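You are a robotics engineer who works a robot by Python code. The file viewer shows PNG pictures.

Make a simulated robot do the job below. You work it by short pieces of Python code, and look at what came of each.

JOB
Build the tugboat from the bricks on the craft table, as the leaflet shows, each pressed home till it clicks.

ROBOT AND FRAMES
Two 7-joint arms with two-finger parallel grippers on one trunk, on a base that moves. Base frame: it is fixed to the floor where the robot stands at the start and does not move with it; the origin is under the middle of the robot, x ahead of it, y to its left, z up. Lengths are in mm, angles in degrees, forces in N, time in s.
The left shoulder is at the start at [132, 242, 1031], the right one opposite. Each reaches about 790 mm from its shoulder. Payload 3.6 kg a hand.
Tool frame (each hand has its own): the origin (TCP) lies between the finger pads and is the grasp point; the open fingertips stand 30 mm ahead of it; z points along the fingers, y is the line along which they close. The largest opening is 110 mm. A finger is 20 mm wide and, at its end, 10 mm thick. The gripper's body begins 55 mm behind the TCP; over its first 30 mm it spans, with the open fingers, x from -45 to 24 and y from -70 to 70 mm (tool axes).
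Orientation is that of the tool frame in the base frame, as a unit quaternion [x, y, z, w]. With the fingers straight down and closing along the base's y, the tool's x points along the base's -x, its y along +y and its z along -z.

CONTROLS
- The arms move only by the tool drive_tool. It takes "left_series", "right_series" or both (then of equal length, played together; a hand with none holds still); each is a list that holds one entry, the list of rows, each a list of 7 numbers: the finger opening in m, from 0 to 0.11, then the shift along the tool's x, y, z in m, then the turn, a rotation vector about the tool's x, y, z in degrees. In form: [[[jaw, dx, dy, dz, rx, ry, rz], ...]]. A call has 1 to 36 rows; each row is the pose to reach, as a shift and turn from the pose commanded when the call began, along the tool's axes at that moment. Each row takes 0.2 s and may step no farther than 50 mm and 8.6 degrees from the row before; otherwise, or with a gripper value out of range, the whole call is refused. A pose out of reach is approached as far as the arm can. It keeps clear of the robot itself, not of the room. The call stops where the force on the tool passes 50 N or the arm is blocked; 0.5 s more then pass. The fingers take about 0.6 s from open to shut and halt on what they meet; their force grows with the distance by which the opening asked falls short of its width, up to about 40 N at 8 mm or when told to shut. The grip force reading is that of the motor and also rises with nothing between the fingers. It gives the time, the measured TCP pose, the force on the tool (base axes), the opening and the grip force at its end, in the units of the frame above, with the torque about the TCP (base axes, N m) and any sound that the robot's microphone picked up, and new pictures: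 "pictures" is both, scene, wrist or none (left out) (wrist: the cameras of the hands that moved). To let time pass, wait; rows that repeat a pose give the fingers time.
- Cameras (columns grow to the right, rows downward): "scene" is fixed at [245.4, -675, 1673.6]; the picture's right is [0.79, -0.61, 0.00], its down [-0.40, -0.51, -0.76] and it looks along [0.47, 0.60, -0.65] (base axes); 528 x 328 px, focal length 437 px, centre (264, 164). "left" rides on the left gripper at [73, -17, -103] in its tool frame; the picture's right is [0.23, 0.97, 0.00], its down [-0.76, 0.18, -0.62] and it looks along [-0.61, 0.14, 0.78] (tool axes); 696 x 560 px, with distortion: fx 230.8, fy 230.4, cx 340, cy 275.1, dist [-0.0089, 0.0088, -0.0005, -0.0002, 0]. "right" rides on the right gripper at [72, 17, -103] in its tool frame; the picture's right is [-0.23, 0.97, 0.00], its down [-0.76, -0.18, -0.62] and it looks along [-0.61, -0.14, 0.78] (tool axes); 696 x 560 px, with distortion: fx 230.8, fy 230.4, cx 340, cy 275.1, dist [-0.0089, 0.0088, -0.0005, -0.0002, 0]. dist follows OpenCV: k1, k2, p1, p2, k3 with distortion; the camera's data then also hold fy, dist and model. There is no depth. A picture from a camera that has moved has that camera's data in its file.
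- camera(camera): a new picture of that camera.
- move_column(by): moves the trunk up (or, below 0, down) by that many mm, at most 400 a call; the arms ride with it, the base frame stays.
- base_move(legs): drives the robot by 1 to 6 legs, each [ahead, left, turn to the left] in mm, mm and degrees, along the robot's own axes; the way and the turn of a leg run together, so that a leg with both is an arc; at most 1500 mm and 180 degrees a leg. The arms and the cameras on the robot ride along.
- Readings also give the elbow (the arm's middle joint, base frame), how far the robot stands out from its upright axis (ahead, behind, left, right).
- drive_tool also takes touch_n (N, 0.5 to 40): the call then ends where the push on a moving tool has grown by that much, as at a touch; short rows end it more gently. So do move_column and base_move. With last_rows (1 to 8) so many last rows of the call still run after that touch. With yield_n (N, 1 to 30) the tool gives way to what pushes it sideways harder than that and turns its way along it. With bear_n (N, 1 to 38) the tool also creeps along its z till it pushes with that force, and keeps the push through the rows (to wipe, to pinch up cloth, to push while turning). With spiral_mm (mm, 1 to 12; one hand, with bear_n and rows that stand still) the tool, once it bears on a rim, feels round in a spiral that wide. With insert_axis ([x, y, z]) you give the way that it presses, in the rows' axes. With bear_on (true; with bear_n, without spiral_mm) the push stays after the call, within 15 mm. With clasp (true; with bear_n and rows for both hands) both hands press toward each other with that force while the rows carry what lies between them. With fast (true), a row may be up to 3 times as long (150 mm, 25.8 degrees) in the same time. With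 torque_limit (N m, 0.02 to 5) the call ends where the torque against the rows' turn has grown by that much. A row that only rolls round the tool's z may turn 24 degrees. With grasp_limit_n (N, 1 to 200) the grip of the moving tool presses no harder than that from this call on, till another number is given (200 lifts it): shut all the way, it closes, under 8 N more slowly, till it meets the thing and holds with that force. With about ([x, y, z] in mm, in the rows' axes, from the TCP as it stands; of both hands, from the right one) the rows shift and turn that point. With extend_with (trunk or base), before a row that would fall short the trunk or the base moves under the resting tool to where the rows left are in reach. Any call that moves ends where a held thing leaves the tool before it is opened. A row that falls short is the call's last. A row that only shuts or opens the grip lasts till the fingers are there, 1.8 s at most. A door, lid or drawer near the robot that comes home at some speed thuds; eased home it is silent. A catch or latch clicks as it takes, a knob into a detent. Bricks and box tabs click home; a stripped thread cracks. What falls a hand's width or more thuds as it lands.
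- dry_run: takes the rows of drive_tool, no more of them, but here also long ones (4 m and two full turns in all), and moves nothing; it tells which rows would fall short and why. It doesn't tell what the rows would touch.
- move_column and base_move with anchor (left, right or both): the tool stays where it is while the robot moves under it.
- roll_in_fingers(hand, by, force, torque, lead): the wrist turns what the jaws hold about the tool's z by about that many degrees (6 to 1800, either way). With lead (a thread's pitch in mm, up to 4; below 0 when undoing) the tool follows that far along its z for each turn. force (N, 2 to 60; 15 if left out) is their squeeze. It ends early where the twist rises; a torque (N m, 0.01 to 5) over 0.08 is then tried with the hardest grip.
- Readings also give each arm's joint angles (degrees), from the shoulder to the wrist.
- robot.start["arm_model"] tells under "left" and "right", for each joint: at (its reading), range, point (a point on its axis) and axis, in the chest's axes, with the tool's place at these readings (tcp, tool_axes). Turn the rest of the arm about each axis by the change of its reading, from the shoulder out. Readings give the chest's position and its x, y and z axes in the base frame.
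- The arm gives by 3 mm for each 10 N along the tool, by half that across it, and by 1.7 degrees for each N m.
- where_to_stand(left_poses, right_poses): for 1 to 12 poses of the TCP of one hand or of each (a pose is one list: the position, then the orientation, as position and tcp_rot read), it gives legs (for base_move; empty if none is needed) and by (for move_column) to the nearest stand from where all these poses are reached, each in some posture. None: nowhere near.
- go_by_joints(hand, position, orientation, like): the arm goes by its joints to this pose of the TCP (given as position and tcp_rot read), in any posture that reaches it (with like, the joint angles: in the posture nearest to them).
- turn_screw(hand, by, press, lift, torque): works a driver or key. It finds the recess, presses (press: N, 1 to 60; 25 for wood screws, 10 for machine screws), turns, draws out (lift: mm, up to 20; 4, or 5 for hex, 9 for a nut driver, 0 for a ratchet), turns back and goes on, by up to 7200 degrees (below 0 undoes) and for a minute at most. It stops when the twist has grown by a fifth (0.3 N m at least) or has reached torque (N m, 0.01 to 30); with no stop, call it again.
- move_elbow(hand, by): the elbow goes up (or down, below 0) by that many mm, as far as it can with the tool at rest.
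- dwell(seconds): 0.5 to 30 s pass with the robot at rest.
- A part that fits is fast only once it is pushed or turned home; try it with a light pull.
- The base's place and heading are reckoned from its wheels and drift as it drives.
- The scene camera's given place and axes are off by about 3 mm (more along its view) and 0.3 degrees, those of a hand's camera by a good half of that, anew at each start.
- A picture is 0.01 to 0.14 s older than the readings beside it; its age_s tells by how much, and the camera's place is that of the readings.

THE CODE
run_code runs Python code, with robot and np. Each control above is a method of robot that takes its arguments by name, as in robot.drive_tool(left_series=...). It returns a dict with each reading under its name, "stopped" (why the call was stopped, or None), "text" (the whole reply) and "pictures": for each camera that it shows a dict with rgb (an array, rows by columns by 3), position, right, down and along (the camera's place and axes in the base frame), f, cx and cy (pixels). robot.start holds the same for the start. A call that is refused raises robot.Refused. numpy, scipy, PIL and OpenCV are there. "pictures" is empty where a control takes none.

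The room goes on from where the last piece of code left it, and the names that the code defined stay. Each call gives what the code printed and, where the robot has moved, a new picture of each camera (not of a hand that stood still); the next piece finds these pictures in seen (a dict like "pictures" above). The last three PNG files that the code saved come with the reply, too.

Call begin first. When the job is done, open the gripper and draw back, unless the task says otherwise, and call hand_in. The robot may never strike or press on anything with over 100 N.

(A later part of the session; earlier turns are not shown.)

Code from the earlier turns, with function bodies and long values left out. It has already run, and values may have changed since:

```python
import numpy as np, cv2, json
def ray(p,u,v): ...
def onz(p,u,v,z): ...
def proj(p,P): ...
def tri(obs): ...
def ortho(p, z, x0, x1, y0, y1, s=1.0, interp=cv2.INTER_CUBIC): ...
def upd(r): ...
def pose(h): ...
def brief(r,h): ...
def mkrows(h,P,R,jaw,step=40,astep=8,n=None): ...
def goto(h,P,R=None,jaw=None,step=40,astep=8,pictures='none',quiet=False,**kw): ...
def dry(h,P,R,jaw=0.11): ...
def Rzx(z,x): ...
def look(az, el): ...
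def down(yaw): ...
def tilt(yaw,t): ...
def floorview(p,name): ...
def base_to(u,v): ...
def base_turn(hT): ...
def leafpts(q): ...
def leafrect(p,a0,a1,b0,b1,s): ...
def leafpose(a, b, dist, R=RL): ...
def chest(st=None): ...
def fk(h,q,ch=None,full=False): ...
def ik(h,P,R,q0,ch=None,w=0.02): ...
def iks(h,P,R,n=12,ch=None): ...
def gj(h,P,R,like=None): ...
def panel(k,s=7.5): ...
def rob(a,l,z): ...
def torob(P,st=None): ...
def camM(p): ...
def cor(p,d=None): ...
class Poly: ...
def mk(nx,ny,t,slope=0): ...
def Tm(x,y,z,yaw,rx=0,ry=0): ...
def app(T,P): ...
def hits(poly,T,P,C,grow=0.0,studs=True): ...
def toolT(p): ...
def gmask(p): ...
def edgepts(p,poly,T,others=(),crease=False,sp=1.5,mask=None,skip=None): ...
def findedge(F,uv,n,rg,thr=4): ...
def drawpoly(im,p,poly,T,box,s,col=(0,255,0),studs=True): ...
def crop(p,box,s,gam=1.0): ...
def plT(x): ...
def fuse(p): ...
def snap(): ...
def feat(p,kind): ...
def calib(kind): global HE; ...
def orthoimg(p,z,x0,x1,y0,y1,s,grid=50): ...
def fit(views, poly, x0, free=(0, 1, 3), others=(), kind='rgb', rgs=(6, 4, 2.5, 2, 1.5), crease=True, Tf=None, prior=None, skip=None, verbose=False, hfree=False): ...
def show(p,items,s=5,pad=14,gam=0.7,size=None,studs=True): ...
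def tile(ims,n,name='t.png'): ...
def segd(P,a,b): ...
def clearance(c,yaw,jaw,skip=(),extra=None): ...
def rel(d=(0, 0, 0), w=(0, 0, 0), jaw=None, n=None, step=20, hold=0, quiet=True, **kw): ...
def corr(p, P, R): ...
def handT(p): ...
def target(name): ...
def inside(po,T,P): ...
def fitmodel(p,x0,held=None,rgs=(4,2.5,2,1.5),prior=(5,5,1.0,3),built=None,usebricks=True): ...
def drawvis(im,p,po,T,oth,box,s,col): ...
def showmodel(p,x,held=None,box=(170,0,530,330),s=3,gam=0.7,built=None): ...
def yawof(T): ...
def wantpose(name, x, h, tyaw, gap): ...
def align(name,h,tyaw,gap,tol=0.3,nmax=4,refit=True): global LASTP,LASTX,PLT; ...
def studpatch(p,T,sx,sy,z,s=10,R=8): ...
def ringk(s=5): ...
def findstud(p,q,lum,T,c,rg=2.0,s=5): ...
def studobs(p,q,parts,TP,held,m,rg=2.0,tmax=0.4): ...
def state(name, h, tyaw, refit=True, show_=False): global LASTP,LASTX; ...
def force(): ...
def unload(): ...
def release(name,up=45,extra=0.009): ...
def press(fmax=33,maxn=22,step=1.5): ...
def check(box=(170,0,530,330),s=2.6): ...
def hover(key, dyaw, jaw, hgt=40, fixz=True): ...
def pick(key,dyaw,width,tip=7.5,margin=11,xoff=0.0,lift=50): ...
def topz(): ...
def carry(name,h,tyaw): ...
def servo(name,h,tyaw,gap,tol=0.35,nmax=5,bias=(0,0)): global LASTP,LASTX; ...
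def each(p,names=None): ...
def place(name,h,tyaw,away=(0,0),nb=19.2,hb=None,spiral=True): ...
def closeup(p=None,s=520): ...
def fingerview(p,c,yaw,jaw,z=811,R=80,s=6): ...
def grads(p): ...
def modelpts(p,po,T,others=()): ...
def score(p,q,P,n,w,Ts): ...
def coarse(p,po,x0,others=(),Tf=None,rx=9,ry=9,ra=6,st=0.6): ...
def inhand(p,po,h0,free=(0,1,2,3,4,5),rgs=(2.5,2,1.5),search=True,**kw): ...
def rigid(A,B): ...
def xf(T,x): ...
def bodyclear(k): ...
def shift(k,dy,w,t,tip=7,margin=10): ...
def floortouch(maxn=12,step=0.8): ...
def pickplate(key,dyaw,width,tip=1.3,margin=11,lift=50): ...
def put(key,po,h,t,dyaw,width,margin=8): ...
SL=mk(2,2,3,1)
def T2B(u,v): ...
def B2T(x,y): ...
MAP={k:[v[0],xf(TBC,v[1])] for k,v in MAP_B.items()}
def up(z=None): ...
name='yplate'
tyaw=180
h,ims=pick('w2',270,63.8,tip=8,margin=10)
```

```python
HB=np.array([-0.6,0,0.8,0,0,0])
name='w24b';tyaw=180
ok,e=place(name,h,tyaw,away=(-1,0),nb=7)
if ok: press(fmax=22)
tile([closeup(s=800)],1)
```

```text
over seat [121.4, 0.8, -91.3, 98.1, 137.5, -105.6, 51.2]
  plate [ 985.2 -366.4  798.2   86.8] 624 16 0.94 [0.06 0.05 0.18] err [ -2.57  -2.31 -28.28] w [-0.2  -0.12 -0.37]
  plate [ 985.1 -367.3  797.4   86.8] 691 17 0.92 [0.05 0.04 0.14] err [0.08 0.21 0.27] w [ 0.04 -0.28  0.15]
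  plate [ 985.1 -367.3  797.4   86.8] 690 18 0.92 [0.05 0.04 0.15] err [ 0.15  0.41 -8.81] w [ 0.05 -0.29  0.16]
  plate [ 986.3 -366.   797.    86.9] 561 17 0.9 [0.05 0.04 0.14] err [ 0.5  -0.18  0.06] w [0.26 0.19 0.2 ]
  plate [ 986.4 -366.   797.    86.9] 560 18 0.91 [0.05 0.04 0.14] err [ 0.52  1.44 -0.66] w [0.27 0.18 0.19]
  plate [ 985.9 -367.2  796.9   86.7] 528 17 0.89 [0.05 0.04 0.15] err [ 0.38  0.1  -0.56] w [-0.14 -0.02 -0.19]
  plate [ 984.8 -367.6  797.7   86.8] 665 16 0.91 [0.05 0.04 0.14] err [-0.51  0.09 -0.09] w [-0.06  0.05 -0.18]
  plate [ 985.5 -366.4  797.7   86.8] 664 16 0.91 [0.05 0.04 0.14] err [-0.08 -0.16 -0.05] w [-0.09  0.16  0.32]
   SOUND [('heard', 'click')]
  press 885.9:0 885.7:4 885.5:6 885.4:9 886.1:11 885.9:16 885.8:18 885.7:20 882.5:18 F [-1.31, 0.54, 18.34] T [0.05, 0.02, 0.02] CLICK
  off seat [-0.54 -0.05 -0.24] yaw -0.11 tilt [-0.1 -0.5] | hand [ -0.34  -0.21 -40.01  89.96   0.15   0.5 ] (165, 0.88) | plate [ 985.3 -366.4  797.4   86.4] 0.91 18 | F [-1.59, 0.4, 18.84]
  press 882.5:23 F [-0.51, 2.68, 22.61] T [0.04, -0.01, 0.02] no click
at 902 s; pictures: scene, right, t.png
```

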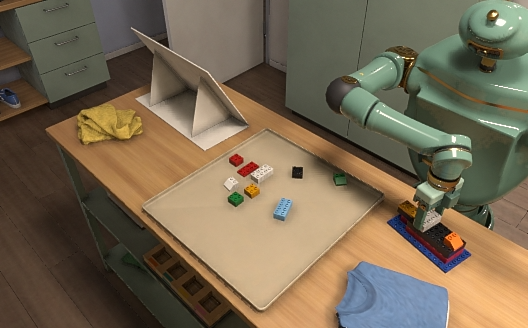

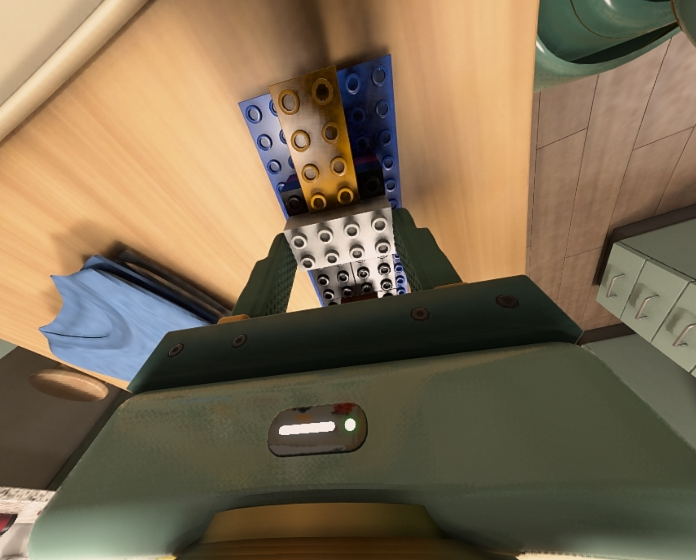

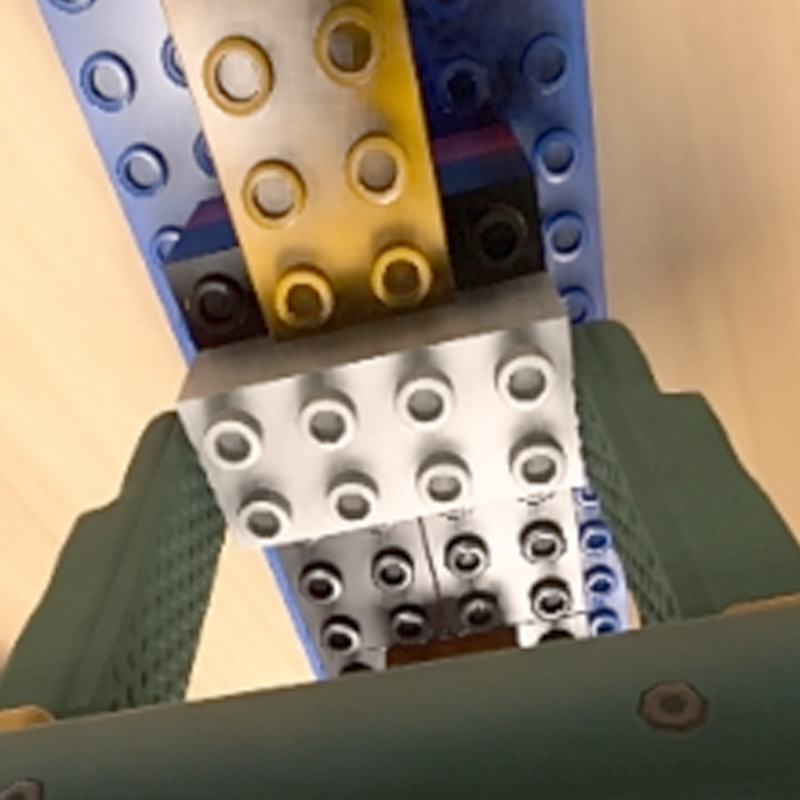

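```python
release(name);up()
h,ims=pick('w1',270,63.8,tip=8,margin=10)
tile(ims,2)
assert abs(h[0])<1.6 and abs(h[2]+40.2)<1.5
name='w24a';tyaw=180
ok,e=place(name,h,tyaw,away=(-1,0))
if ok: press(fmax=22)
ims.append(closeup());tile(ims,3)
```

```text
released, F before [-0.48 -0.43  2.4 ] w 73.6
w1 yaw 278.5 clear [(9.9, 'y22'), (22.7, 'rp'), (33.4, 'ws')]
  found [783.8  71.6 801.8   8.6] {'n': 205, 'med': 0.08, 'inl': 0.99, 'sd': array([0.07, 0.04, 0.13]), 'score': 0.72} [102.8, 60.8, -80.2, 92.1, 128.0, -118.3, -19.5]
  fine [784.6  70.7 802.3   8.5] 0.91 [-0.1  0.2 -2.5] [ 0. -0. -0.]
  grip 62.1 40.0 [-0.4, 0.7, 1.2]
  in hand [ -0.56  -0.31 -39.64  89.82   0.     0.29] {'n': 174, 'med': 0.08, 'inl': 0.98, 'sd': array([0.13, 0.17, 0.29, 0.28, 0.61]), 'score': 0.74}
  over seat [121.1, -4.7, -91.4, 90.6, 137.3, -105.7, 49.3]
  plate [ 985.8 -366.4  797.6   86.5] 831 24 0.88 [0.05 0.04 0.14] err [ -2.16  -3.29 -17.12] w [ 0.04 -0.11 -0.55]
  plate [ 985.1 -367.   798.3   86.6] 738 20 0.86 [0.04 0.03 0.11] err [ 0.14 -0.32 -0.39] w [ 0.04  0.04 -0.02]
  plate [ 985.2 -367.1  798.3   86.6] 738 20 0.85 [0.04 0.03 0.11] err [  0.12  -0.1  -21.6 ] w [ 0.03  0.04 -0.02]
  plate [ 985.4 -366.6  797.6   86.4] 985 19 0.86 [0.04 0.03 0.1 ] err [-0.2  -0.29  0.67] w [-0.01 -0.14 -0.07]
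  plate [ 985.4 -366.6  797.6   86.4] 986 18 0.85 [0.04 0.03 0.1 ] err [-0.08  1.31 -0.05] w [-0.01 -0.14 -0.07]
  plate [ 986.  -367.4  797.    86.4] 948 18 0.86 [0.04 0.03 0.1 ] err [ 0.19  0.19 -0.15] w [ 0.02 -0.11 -0.06]
   SOUND [('heard', 'click')]
  press 884.6:0 884.1:1 884.3:4 884.0:9 884.0:12 883.9:15 883.8:18 884.4:21 882.5:20 882.1:22 F [-0.02, 1.54, 21.73] T [0.1, -0.06, 0.03] CLICK
  off seat [ 0.47 -0.88  0.56] yaw -0.12 tilt [ 0.4 -0.6] | hand [ -1.84   0.61 -37.84  89.74  -0.43   0.43] (166, 0.68) | plate [ 985.4 -367.5  797.9   86.4] 0.84 18 | F [-0.27, 2.34, 20.9]
  press 882.0:25 F [-0.25, 2.11, 25.05] T [0.13, -0.12, 0.0] no click
at 936 s; pictures: scene, right, t.png
```

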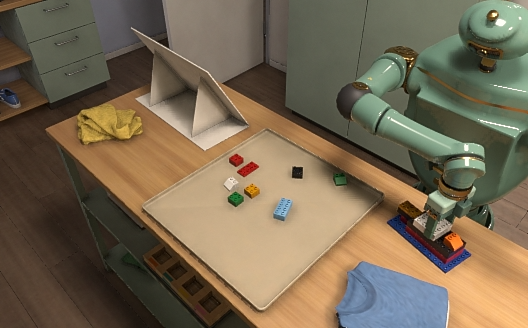

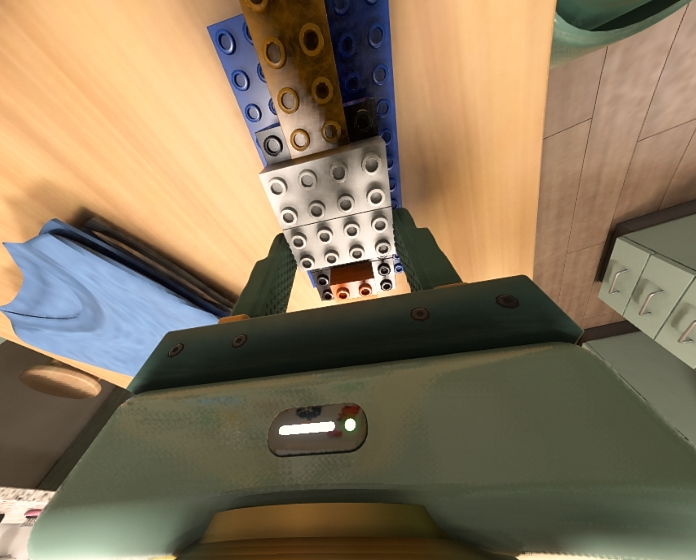

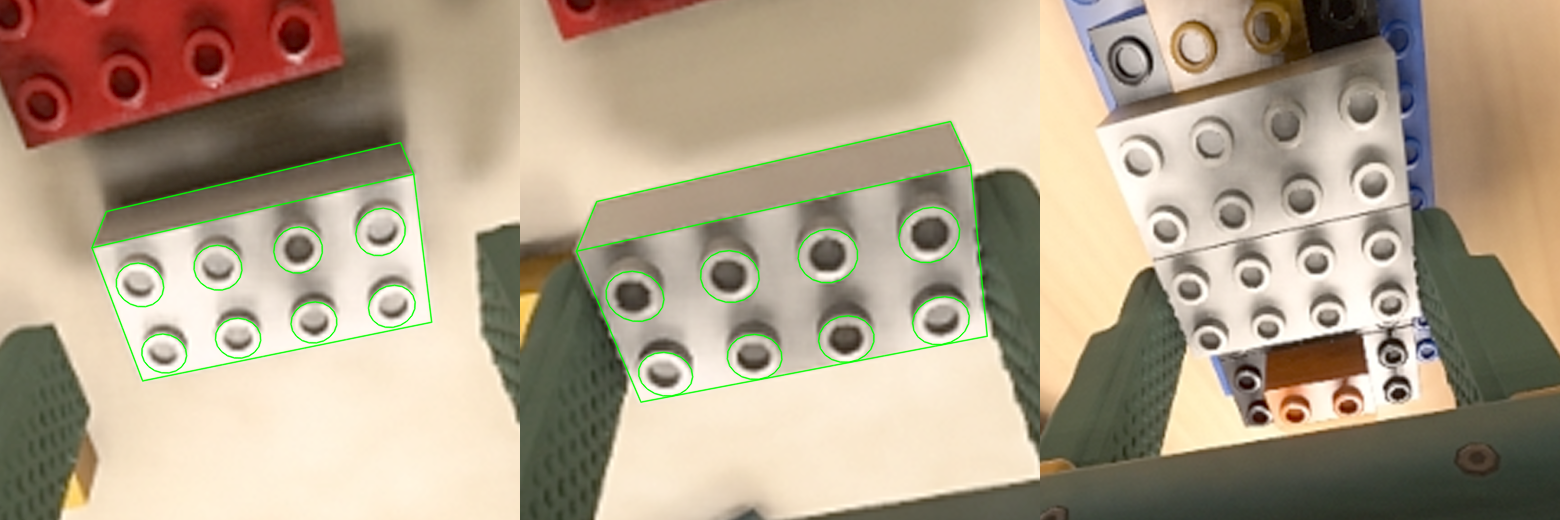

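```python
release(name);up()
print(MAP['ws'][1])
h,ims=pick('ws',180,31.8,tip=7.5,margin=9,xoff=-1.0)
tile(ims,2)
```

```text
released, F before [0.64 0.44 2.16] w 72.5
[687.26354586  90.36656426 801.8        180.12090737]
ws yaw 360.1 clear [(9.2, 'g22'), (14.7, 'y22'), (38.1, 'rp')]
  found [687.5  89.5 801.8 180.3] {'n': 169, 'med': 0.16, 'inl': 0.93, 'sd': array([0.06, 0.07, 0.3 ]), 'score': 0.65} [91.1, 39.3, -49.1, 56.0, 112.2, -135.7, -113.2]
  fine [688.   88.6 802.  180.5] 0.98 [-0.5 -0.1 -2.6] [0.2 0.  0.5]
  grip 30.5 39.9 [-0.3, -0.2, -0.1]
  in hand [  -0.4    -0.32  -39.98 -180.02    0.     -0.71] {'n': 117, 'med': 0.14, 'inl': 1.0, 'sd': array([0.2 , 0.14, 0.36, 0.35, 0.52]), 'score': 0.55}
at 951 s; pictures: scene, right, t.png
```

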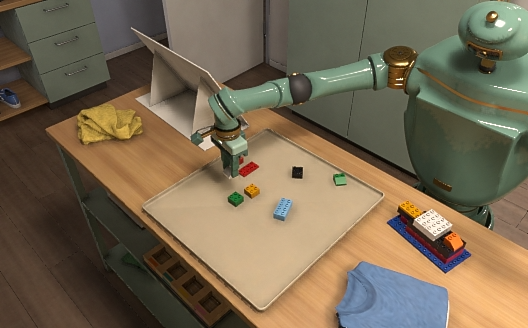

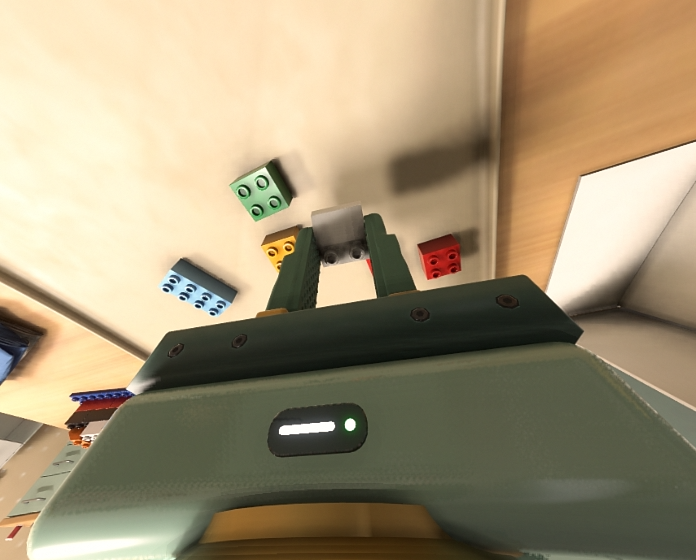

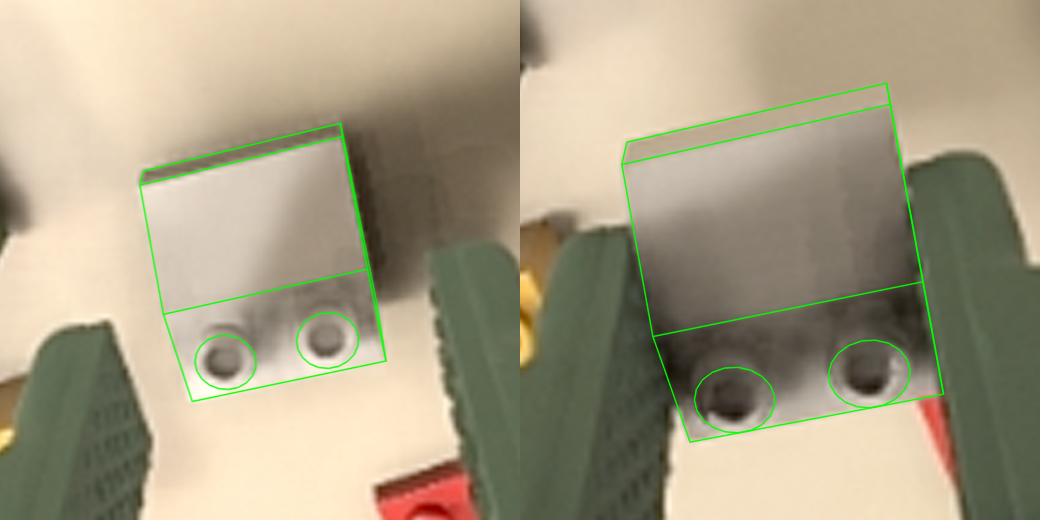

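```python
r=goto('right',[800,-50,925],down(315),quiet=True)
name='wslope';tyaw=180
ok,e=place(name,h,tyaw,hb=np.array([-0.4,0,0.5,0,0,0]))
if ok: press(fmax=12)
tile([closeup(s=800)],1)
```

```text
over seat [123.5, 9.5, -92.7, 108.2, 137.2, -102.4, 51.2]
  plate [ 984.5 -366.9  797.    86.4] 273 9 0.98 [0.13 0.08 0.3 ] err [ -0.2    0.03 -22.64] w [ 0.42  0.06 -0.22]
  plate [ 984.6 -367.1  797.8   86.4] 293 8 0.99 [0.15 0.08 0.29] err [-0.22  0.26 -1.28] w [-0.29  0.02  0.15]
  plate [ 984.8 -366.9  797.9   86.5] 289 8 1.0 [0.15 0.08 0.28] err [ 0.23 -0.06 -0.2 ] w [-0.26  0.08  0.16]
  plate [ 984.9 -366.9  797.9   86.5] 289 8 1.0 [0.15 0.08 0.28] err [ 0.2  -0.06 -8.93] w [-0.26  0.08  0.18]
  plate [ 984.  -366.9  797.9   86.4] 298 7 0.97 [0.16 0.08 0.25] err [-0.21 -0.1   0.21] w [ 0.07 -0.33 -0.4 ]
  plate [ 984.4 -367.5  797.7   86.4] 266 7 0.98 [0.15 0.08 0.24] err [ 0.24  0.27 -0.25] w [0.24 0.15 0.12]
   SOUND [('heard', 'click')]
  press 893.3:-0 892.8:1 891.6:3 891.4:6 890.8:9 889.5:9 888.4:10 F [-1.39, -0.58, 10.18] T [-0.07, 0.07, 0.03] CLICK
  off seat [-0.71 -0.06 -0.98] yaw -0.12 tilt [-0.2  0.1] | hand [  -0.52   -0.27  -39.76 -180.05   -0.01   -0.72] (117, 0.93) | plate [ 984.6 -366.4  798.2   86.3] 0.98 6 | F [-1.13, -0.72, 10.2]
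  press 888.4:14 F [-1.28, -0.43, 13.62] T [-0.03, 0.01, 0.02] no click
at 968 s; pictures: scene, right, t.png
```

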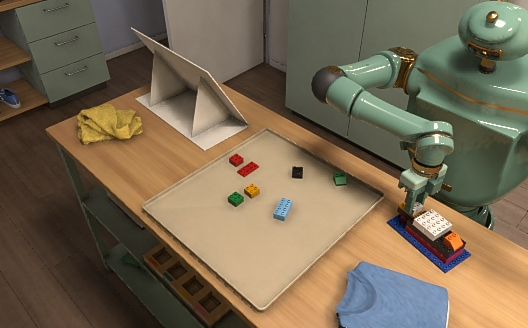

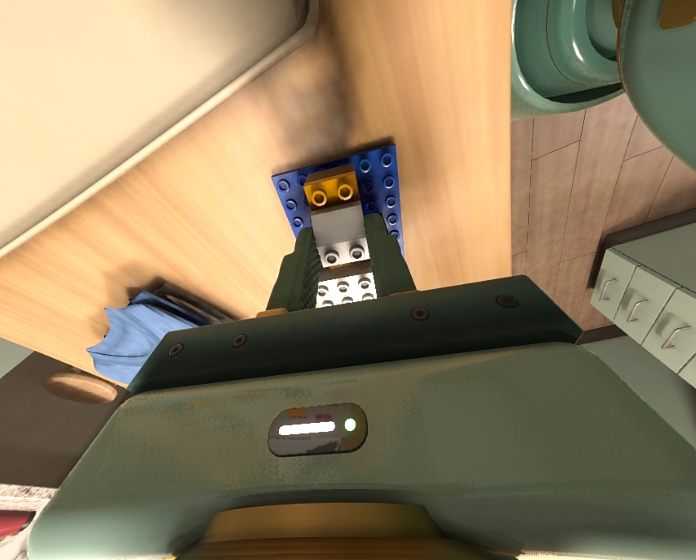

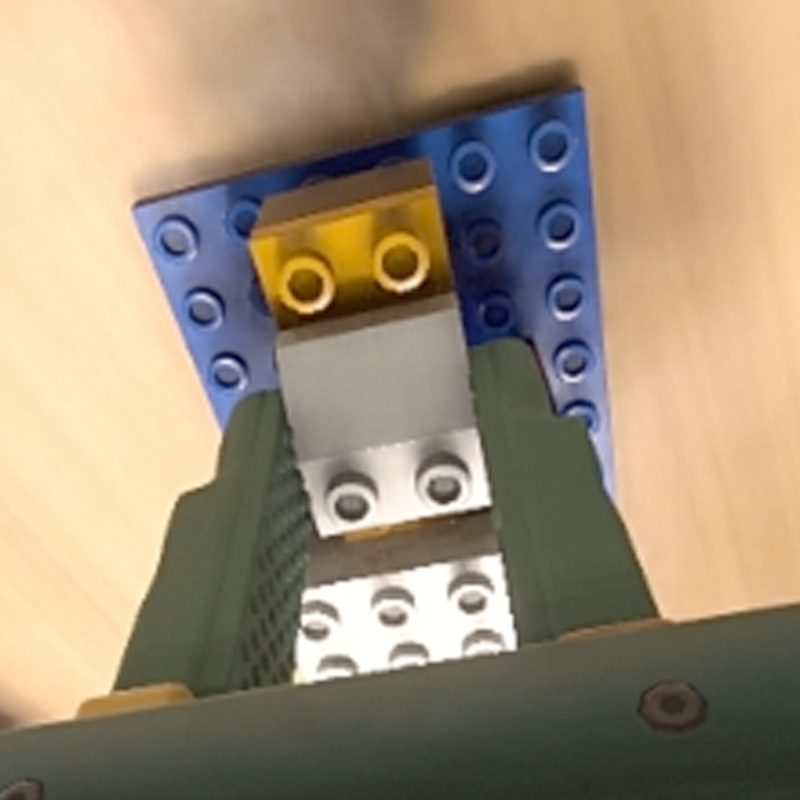

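```python
release(name);up()
h,ims=pick('y22',180,31.8,tip=8,margin=10)
tile(ims,2)
assert abs(h[0])<1.6 and abs(h[2]+40.4)<1.6
name='y22';tyaw=180
ok,e=place(name,h,tyaw)
if ok: press(fmax=12)
ims.append(closeup());tile(ims,3)
```

```text
released, F before [-0.16 -1.09  1.09] w 41.1
y22 yaw 185.8 clear [(28.7, 'g22'), (38.5, 'rp'), (57.4, 'b24')]
  found [719.7  30.8 801.8   6.3] {'n': 127, 'med': 0.16, 'inl': 0.99, 'sd': array([0.06, 0.07, 0.3 ]), 'score': 0.84} [117.9, 45.2, -105.1, 71.8, 132.2, -103.1, 59.9]
  fine [718.8  30.3 801.9   6.3] 0.91 [-0.5  0.4 -3.7] [-0.5  0.1  0.2]
  grip 30.3 39.7 [-1.0, -0.1, -0.4]
  in hand [  -0.29   -0.37  -40.25 -180.28    0.     -0.52] {'n': 89, 'med': 0.06, 'inl': 0.99, 'sd': array([0.18, 0.13, 0.35, 0.31, 0.3 ]), 'score': 0.85}
  over seat [121.7, -5.1, -90.9, 88.7, 138.8, -106.7, 49.4]
  plate [ 984.7 -365.4  798.6   86.3] 774 23 0.88 [0.04 0.03 0.15] err [  0.39   3.13 -19.52] w [0.1  0.46 0.21]
  plate [ 985.  -366.1  797.5   86.3] 788 18 0.86 [0.04 0.03 0.12] err [ 0.31 -0.12 -0.27] w [ 0.17 -0.23 -0.26]
  plate [ 985.  -366.1  797.6   86.3] 789 18 0.86 [0.04 0.03 0.13] err [ 0.31 -0.11 -9.  ] w [ 0.17 -0.23 -0.25]
  plate [ 985.9 -366.4  797.8   86.4] 819 17 0.84 [0.04 0.03 0.12] err [ 0.8  -0.27 -0.21] w [-0.1   0.05  0.13]
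  plate [ 985.9 -366.4  797.8   86.4] 819 17 0.85 [0.04 0.03 0.12] err [ 0.79 -0.23 -0.26] w [-0.1   0.04  0.13]
  plate [ 986.2 -366.   797.6   86.3] 1009 18 0.88 [0.04 0.03 0.12] err [-0.18 -0.11 -0.64] w [-0.12 -0.06  0.09]
   SOUND [('heard', 'click')]
  press 906.0:0 904.4:1 903.9:3 903.9:6 903.7:8 903.4:10 901.1:10 F [-0.63, -0.79, 9.87] T [0.01, -0.02, 0.09] CLICK
  off seat [-0.66 -0.05 -0.51] yaw -0.41 tilt [-0.2 -0.1] | hand [  -0.59   -0.23  -39.52 -180.48   -0.01   -0.25] (87, 0.63) | plate [ 986.3 -366.3  798.1   86.4] 0.87 18 | F [-0.92, -0.87, 9.51]
  press 901.0:13 F [0.93, 1.75, 13.36] T [0.03, -0.02, 0.04] no click
at 998 s; pictures: scene, right, t.png
```

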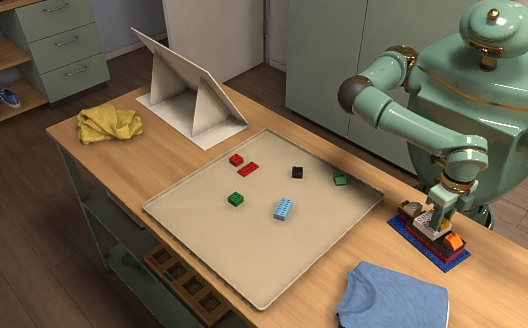

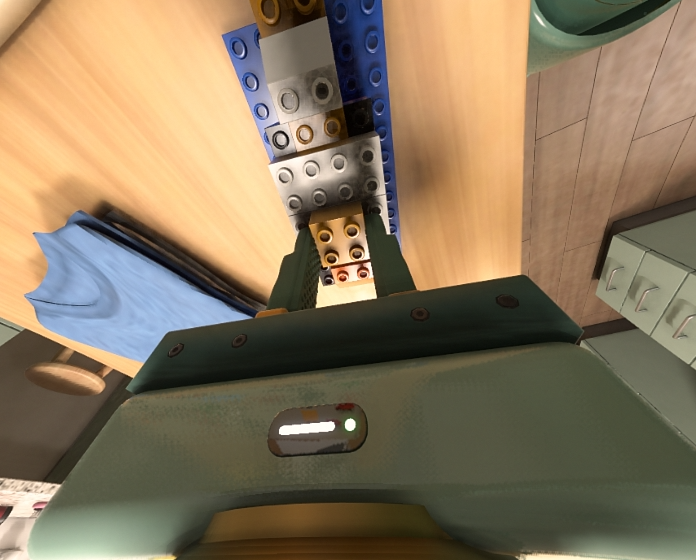

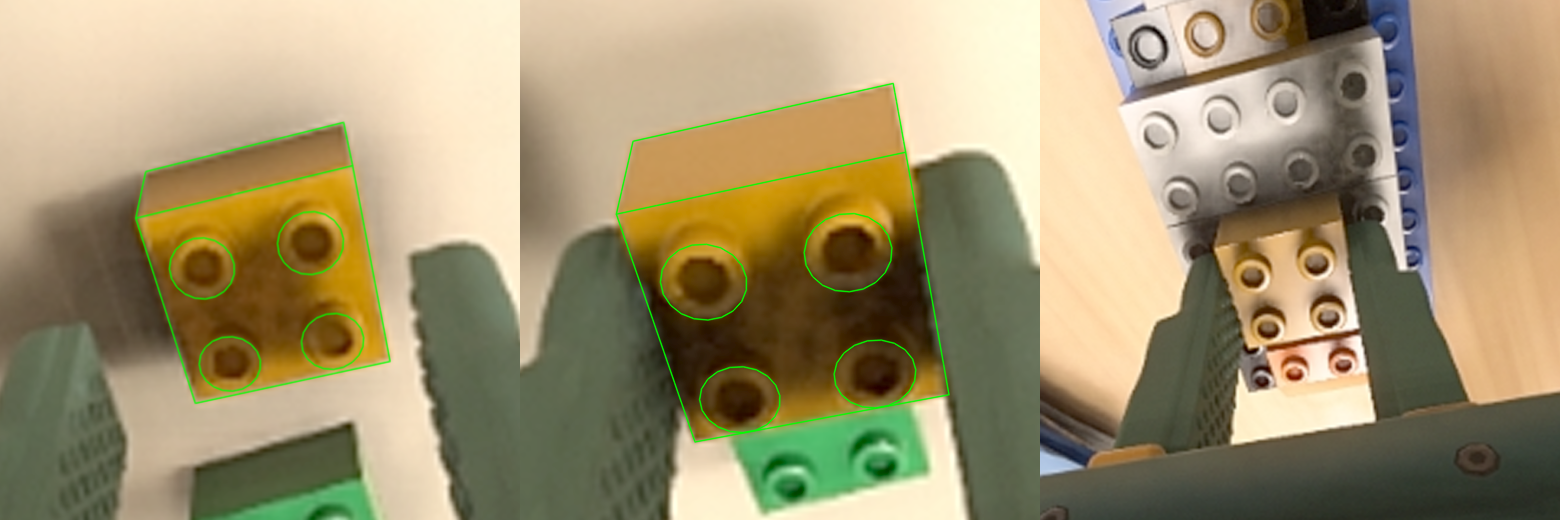

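```python
release(name);up()
h,ims=pick('b24',270,63.8,tip=8,margin=10)
tile(ims,2)
assert abs(h[0])<1.6 and abs(h[2]+40.2)<1.6
name='b24';tyaw=180
ok,e=place(name,h,tyaw,away=(1,0))
if ok: press(fmax=22)
ims.append(closeup());tile(ims,3)
```

```text
released, F before [-0.65 -0.62  0.98] w 40.5
b24 yaw 301.1 clear [(89.0, 'k22'), (109.1, 'g22'), (134.1, 'rim')]
  found [745.7 -76.8 801.8  31.4] {'n': 211, 'med': 0.15, 'inl': 0.94, 'sd': array([0.06, 0.05, 0.15]), 'score': 0.72} [99.1, 35.9, -73.2, 79.6, 125.0, -125.0, -27.0]
  fine [746.2 -77.9 801.8  31.2] 0.94 [-0.1  0.2 -4. ] [ 0.4  0.2 -0.3]
  grip 62.4 40.5 [0.0, 0.3, 0.7]
  in hand [  0.32  -0.4  -41.03  89.96   0.     0.59] {'n': 174, 'med': 0.09, 'inl': 1.0, 'sd': array([0.12, 0.15, 0.27, 0.27, 0.58]), 'score': 0.82}
  over seat [125.0, 0.9, -91.1, 97.2, 140.8, -105.4, 50.6]
  plate [ 984.6 -365.6  798.2   86.2] 734 16 0.9 [0.07 0.05 0.2 ] err [ -1.77   2.53 -17.3 ] w [ 0.04 -0.32 -0.35]
  plate [ 986.  -365.7  797.7   86.3] 830 11 0.89 [0.06 0.04 0.17] err [ 0.39 -0.1   0.17] w [-0.01 -0.2   0.19]
  plate [ 986.  -365.7  797.6   86.3] 835 11 0.9 [0.06 0.04 0.16] err [  0.31  -0.26 -21.11] w [-0.01 -0.21  0.19]
  plate [ 984.9 -365.6  797.4   86.3] 651 11 0.9 [0.06 0.04 0.16] err [ 0.51 -0.52  0.38] w [-0.07  0.2   0.12]
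  plate [ 984.9 -365.6  797.4   86.3] 644 11 0.91 [0.06 0.04 0.16] err [ 0.45 -2.11 -0.42] w [-0.06  0.19  0.13]
  plate [ 985.7 -365.6  798.5   86.4] 713 10 0.86 [0.06 0.04 0.15] err [-0.12  0.14  0.28] w [-0.11  0.25  0.13]
   SOUND [('heard', 'click')]
  press 906.8:0 906.4:0 905.6:5 905.5:8 905.3:11 905.2:13 905.2:18 902.9:16 902.4:20 902.8:23 F [-3.01, 1.34, 23.48] T [0.14, -0.08, 0.04] CLICK
  off seat [-0.61  0.06 -0.78] yaw -0.16 tilt [-0.2 -0.6] | hand [  0.26  -0.45 -41.25  89.78   0.22   0.65] (170, 0.83) | plate [ 986.3 -365.8  797.7   86.2] 0.88 13 | F [-2.98, 1.23, 22.97]
  press 902.6:27 F [-3.7, 1.3, 27.12] T [0.19, -0.17, 0.05] no click
at 1030 s; pictures: scene, right, t.png
```

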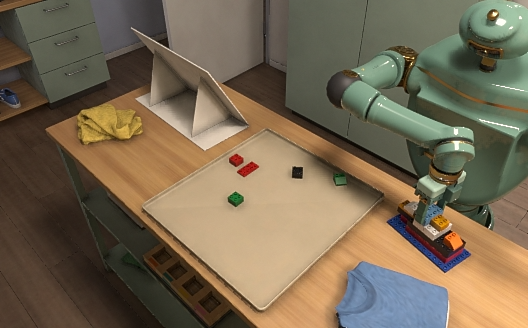

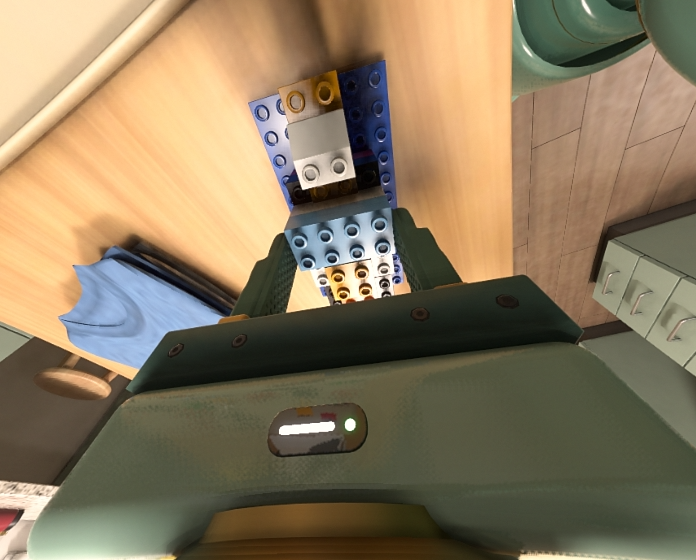

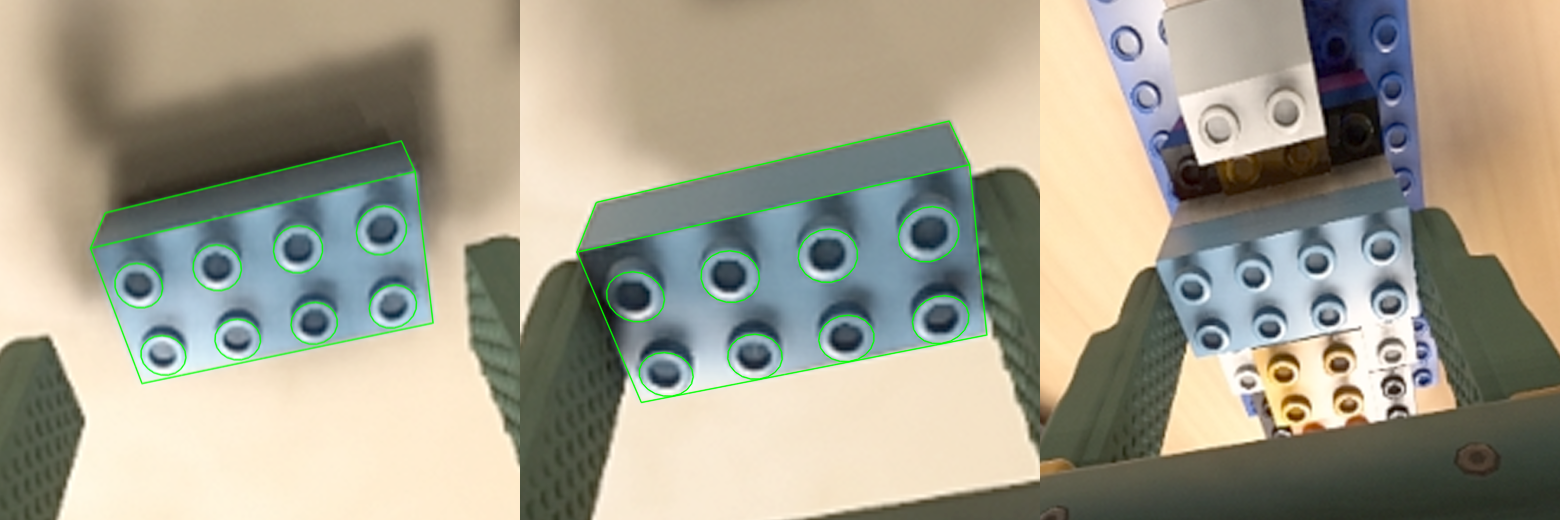

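```python
release(name);up()
h,ims=pickplate('rp',270,63.8,tip=1.5,margin=10)
tile(ims,2)
```

```text
released, F before [-0.51  0.44 -0.41] w 73.8
rp yaw 279.6 clear [(30.8, 'r6'), (69.4, 'g22'), (76.1, 'rim')]
  found [767.2 118.8 801.8   9.7] {'n': 189, 'med': 0.1, 'inl': 0.9, 'sd': array([0.09, 0.05, 0.14]), 'score': 0.75} [101.5, 62.1, -78.3, 83.9, 127.0, -119.1, -29.8]
  fine [766.8 117.6 802.1   9.7] 0.69 [ 0.3 -0.2 -4.7] [0.2 0.  0.1]
  floor at 834.1 3.7399999999999998 plate seen [ -0.73   0.82 -32.48  90.01]
  raised [766.9, 118.1, 835.6] [0.06, 0.0, 0.03]
  grip 62.4 40.3 [0.7, 0.7, 0.5]
  in hand [  0.49  -0.26 -34.76  89.64   0.    -0.21] {'n': 169, 'med': 0.12, 'inl': 1.0, 'sd': array([0.15, 0.36, 0.32, 0.3 , 0.65]), 'score': 0.91}
at 1052 s; pictures: scene, right, t.png
```

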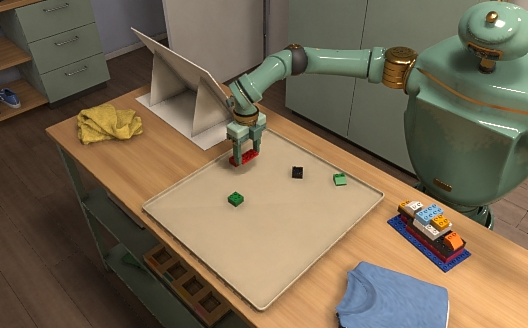

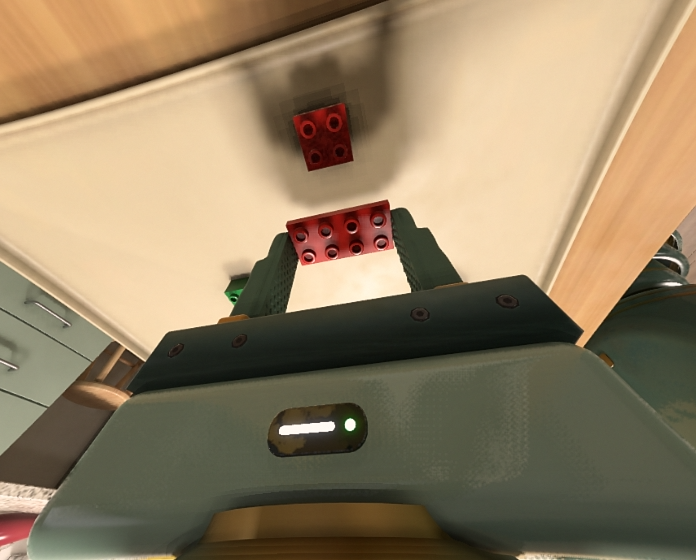

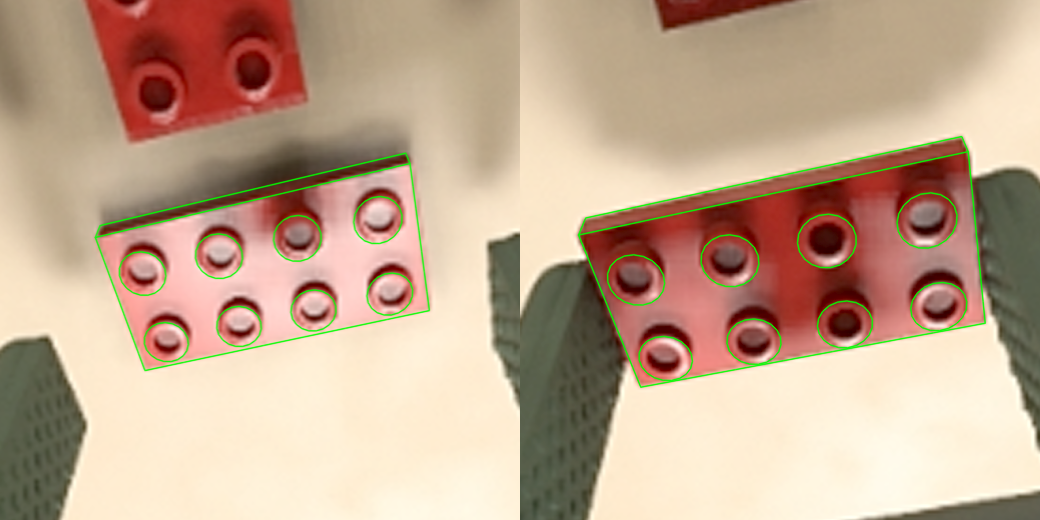

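```python
r=goto('right',[820,0,940],quiet=True)
name='rplate';tyaw=180
ok,e=place(name,h,tyaw,hb=np.array([-0.6,0,0.8,0,0,0]),spiral=False)
if ok: press(fmax=21)
tile([closeup(s=800)],1)
```

```text
over seat [124.1, 1.3, -90.1, 97.7, 140.4, -106.5, 51.5]
  plate [ 986.7 -366.1  798.2   86.1] 740 13 0.89 [0.07 0.04 0.17] err [ -0.26  -0.31 -12.76] w [ 0.23 -0.12 -0.31]
  plate [ 987.2 -365.5  797.7   86.2] 774 12 0.87 [0.06 0.04 0.16] err [ 0.05 -0.07 -0.68] w [-0.11  0.17  0.04]
  plate [ 987.2 -365.5  797.7   86.2] 773 12 0.87 [0.06 0.04 0.16] err [ 0.07 -0.06 -9.35] w [-0.11  0.17  0.04]
  plate [ 986.2 -365.9  798.1   86.1] 924 11 0.88 [0.06 0.04 0.17] err [-0.54 -0.1   0.21] w [-0.02  0.02 -0.01]
  plate [ 986.3 -365.9  798.2   86.1] 930 12 0.89 [0.06 0.04 0.16] err [-0.46 -0.11  0.18] w [-0.02  0.01  0.01]
  plate [ 986.4 -365.7  798.    86.1] 790 10 0.88 [0.06 0.04 0.16] err [0.02 0.17 0.88] w [-0.02  0.01 -0.02]
   SOUND [('heard', 'click')]
  press 919.1:-0 918.1:2 917.9:6 917.8:8 919.0:12 918.9:16 918.8:18 914.6:17 914.5:18 914.3:23 F [0.02, 2.75, 22.63] T [0.19, 0.01, -0.03] CLICK
  off seat [-0.67  0.14 -0.73] yaw -0.03 tilt [0.4 0. ] | hand [  0.48  -0.54 -34.6   89.64  -0.17  -0.41] (169, 0.92) | plate [ 986.7 -367.1  797.7   86.1] 0.85 11 | F [-0.38, 2.14, 22.39]
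  press 914.3:26 F [-0.08, 2.38, 25.59] T [0.18, 0.05, 0.03] no click
at 1070 s; pictures: scene, right, t.png
```

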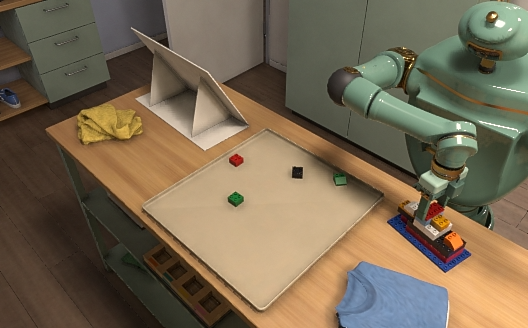

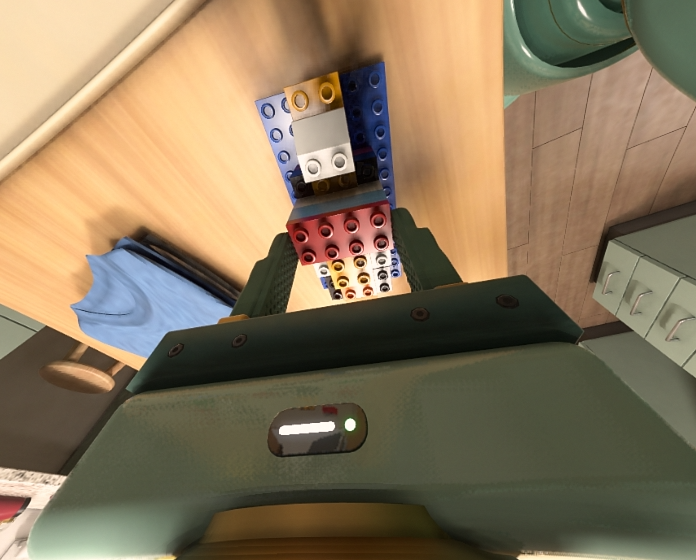

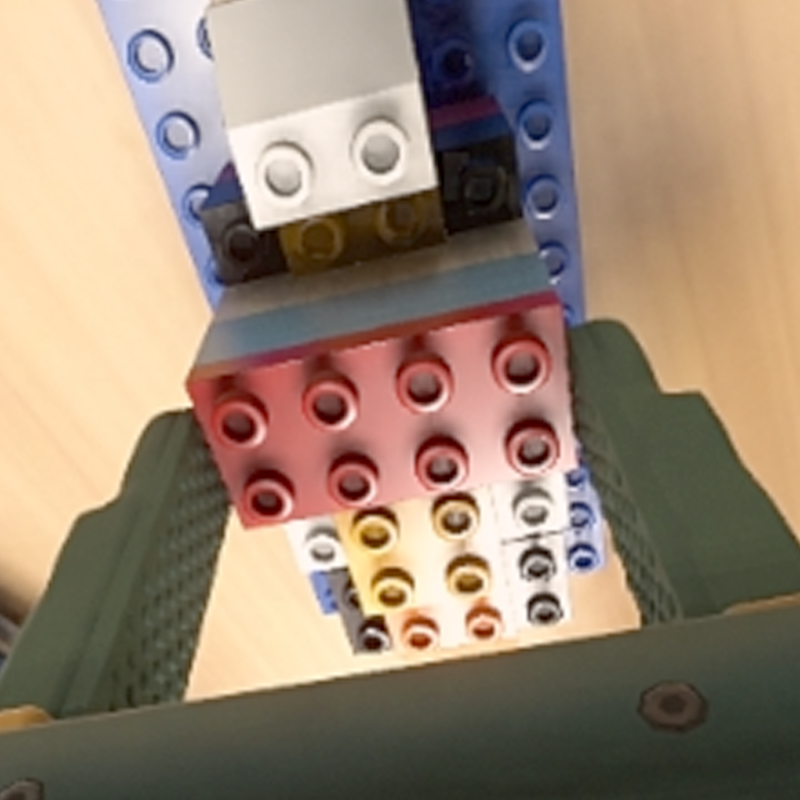

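```python
release(name);up()
r=goto('right',[820,20,940],down(200),quiet=True)
r=goto('right',[775,110,880],down(189),quiet=True)
h,ims=pick('r6',180,31.8,tip=8,margin=9)
tile(ims,2)
assert abs(h[0])<1.6 and abs(h[2]+40.4)<1.6
r=goto('right',[820,20,950],down(200),quiet=True)
name='r22b';tyaw=180
ok,e=place(name,h,tyaw,away=(-1,0),nb=7)
if ok: press(fmax=12)
ims.append(closeup());tile(ims,3)
```

```text
released, F before [0.59 0.45 2.43] w 72.8
r6 yaw 188.7 clear [(6.7, 'rim'), (115.0, 'g22'), (143.3, 'k22')]
  found [757.4 168.4 801.8   8.8] {'n': 155, 'med': 0.1, 'inl': 1.0, 'sd': array([0.06, 0.06, 0.26]), 'score': 0.85} [117.2, 63.0, -102.9, 75.7, 129.0, -106.2, 45.2]
  fine [757.7 168.5 801.6   8.7] 0.99 [-0.7  0.3 -3. ] [-0.1 -0.1 -0. ]
  grip 30.4 40.1 [0.0, 0.1, -0.7]
  in hand [   0.22   -0.35  -40.41 -180.2     0.      0.1 ] {'n': 88, 'med': 0.05, 'inl': 1.0, 'sd': array([0.17, 0.13, 0.34, 0.28, 0.26]), 'score': 0.86}
  over seat [126.0, -4.7, -90.2, 89.1, 142.8, -107.4, 49.7]
  plate [ 986.9 -364.9  797.7   86.1] 1055 22 0.81 [0.04 0.03 0.15] err [ -0.39  -1.54 -16.54] w [-0.02  0.09  0.11]
  plate [ 986.9 -365.4  797.4   86.2] 940 22 0.75 [0.04 0.03 0.13] err [0.13 0.21 0.11] w [-0.05  0.13  0.11]
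  plate [ 986.8 -365.8  797.6   86.2] 1118 20 0.79 [0.04 0.03 0.14] err [-0.1  -0.08 -8.32] w [-0.07 -0.01  0.09]
  plate [ 987.  -365.8  797.6   86.2] 1142 19 0.77 [0.04 0.03 0.13] err [-0.2  -0.03 -0.23] w [-0.01 -0.02  0.1 ]
  plate [ 987.  -365.8  797.5   86.2] 1144 19 0.76 [0.04 0.03 0.13] err [-0.1   1.58 -0.99] w [-0.01 -0.02  0.1 ]
  plate [ 986.7 -365.9  796.9   86.1] 974 19 0.73 [0.04 0.03 0.14] err [ 0.57  0.44 -0.24] w [-0.01 -0.08  0.08]
  plate [ 986.5 -366.   797.6   86.2] 1149 19 0.8 [0.04 0.03 0.14] err [ 0.4  -0.36 -0.24] w [ 0.01 -0.14  0.05]
  plate [ 986.8 -366.1  798.3   86.1] 1146 20 0.77 [0.04 0.03 0.13] err [-0.3  -0.02  0.08] w [-0.01 -0.04  0.04]
   SOUND [('heard', 'click')]
  press 925.7:1 923.6:1 923.5:4 923.2:6 923.2:9 920.9:9 919.6:11 F [-0.12, 1.18, 10.66] T [0.1, 0.02, 0.04] CLICK
  off seat [-1.11 -0.09 -1.47] yaw -0.01 tilt [ 0.6 -0.1] | hand [   0.41   -0.35  -40.44 -180.13    0.02    0.62] (83, 0.81) | plate [ 988.1 -365.1  797.3   86. ] 0.8 19 | F [-0.16, 1.58, 10.88]
  press 919.6:13 F [0.0, 1.61, 13.23] T [0.07, 0.02, -0.01] no click
at 1104 s; pictures: scene, right, t.png
```

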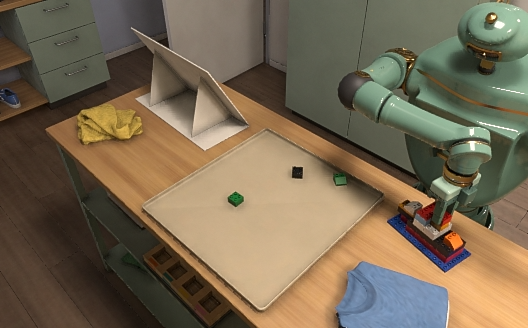

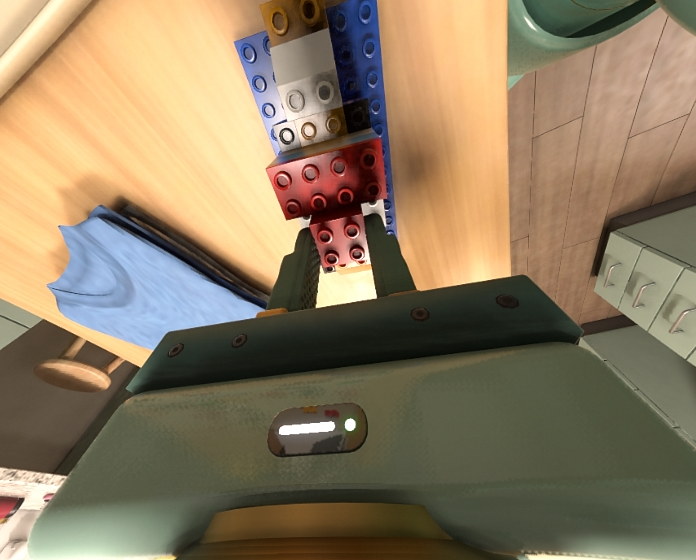

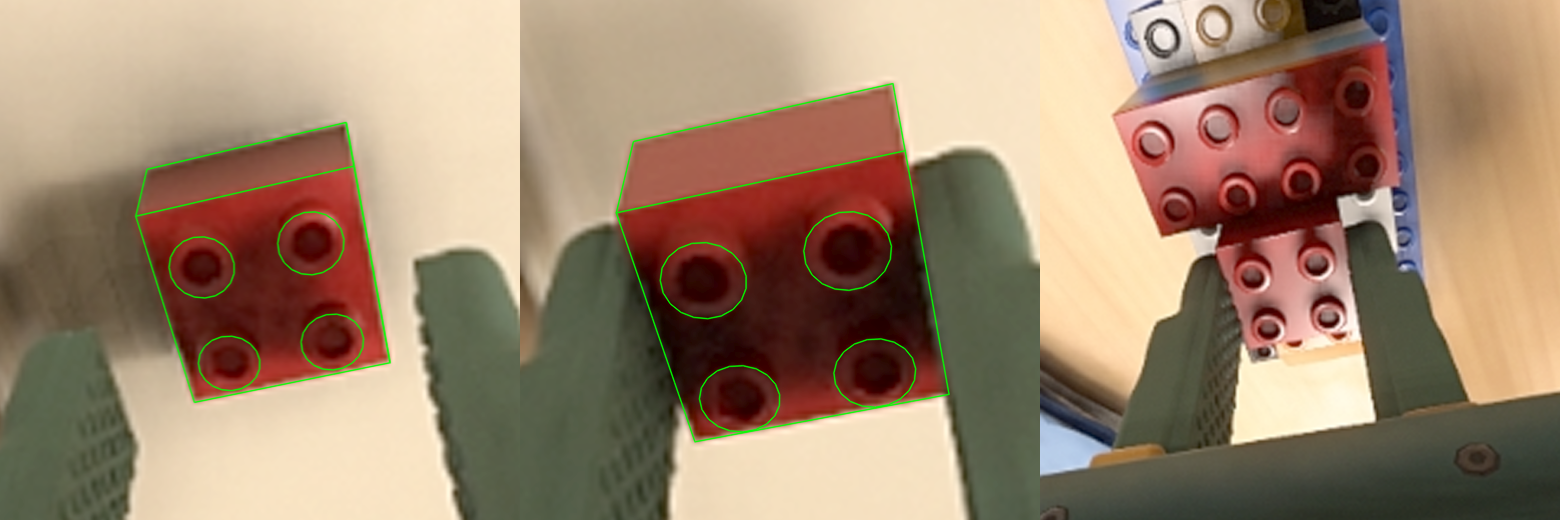

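```python
release(name);up()
r=goto('right',[930,-110,950],down(340),quiet=True)
x=MAP['gs'][1];print(x,dry('right',[x[0],x[1],843],down(x[3]+540)))
r=goto('right',[x[0],x[1],900],down(x[3]+540),quiet=True)
p,x1,inf=hover('gs',540,0.040)
tile([fingerview(p,x1,x1[3]+540,40,R=60),show(p,[(SL,Tm(*x1[:4]))],size=720,pad=30)],2)
```

```text
released, F before [0.64 0.75 0.96] w 41.0
[ 951.14167995  -85.2904923   801.8        -117.27132062] every row is in reach
gs yaw 422.7 clear [(4.3, 'rim'), (77.0, 'k22'), (255.9, 'g22')]
  found [ 951.3  -83.   801.8 -117.4] {'n': 145, 'med': 0.16, 'inl': 0.98, 'sd': array([0.07, 0.06, 0.32]), 'score': 0.83} [88.8, 49.8, -65.2, 131.1, 138.2, -134.4, -106.4]
at 1115 s; pictures: scene, right, t.png
```

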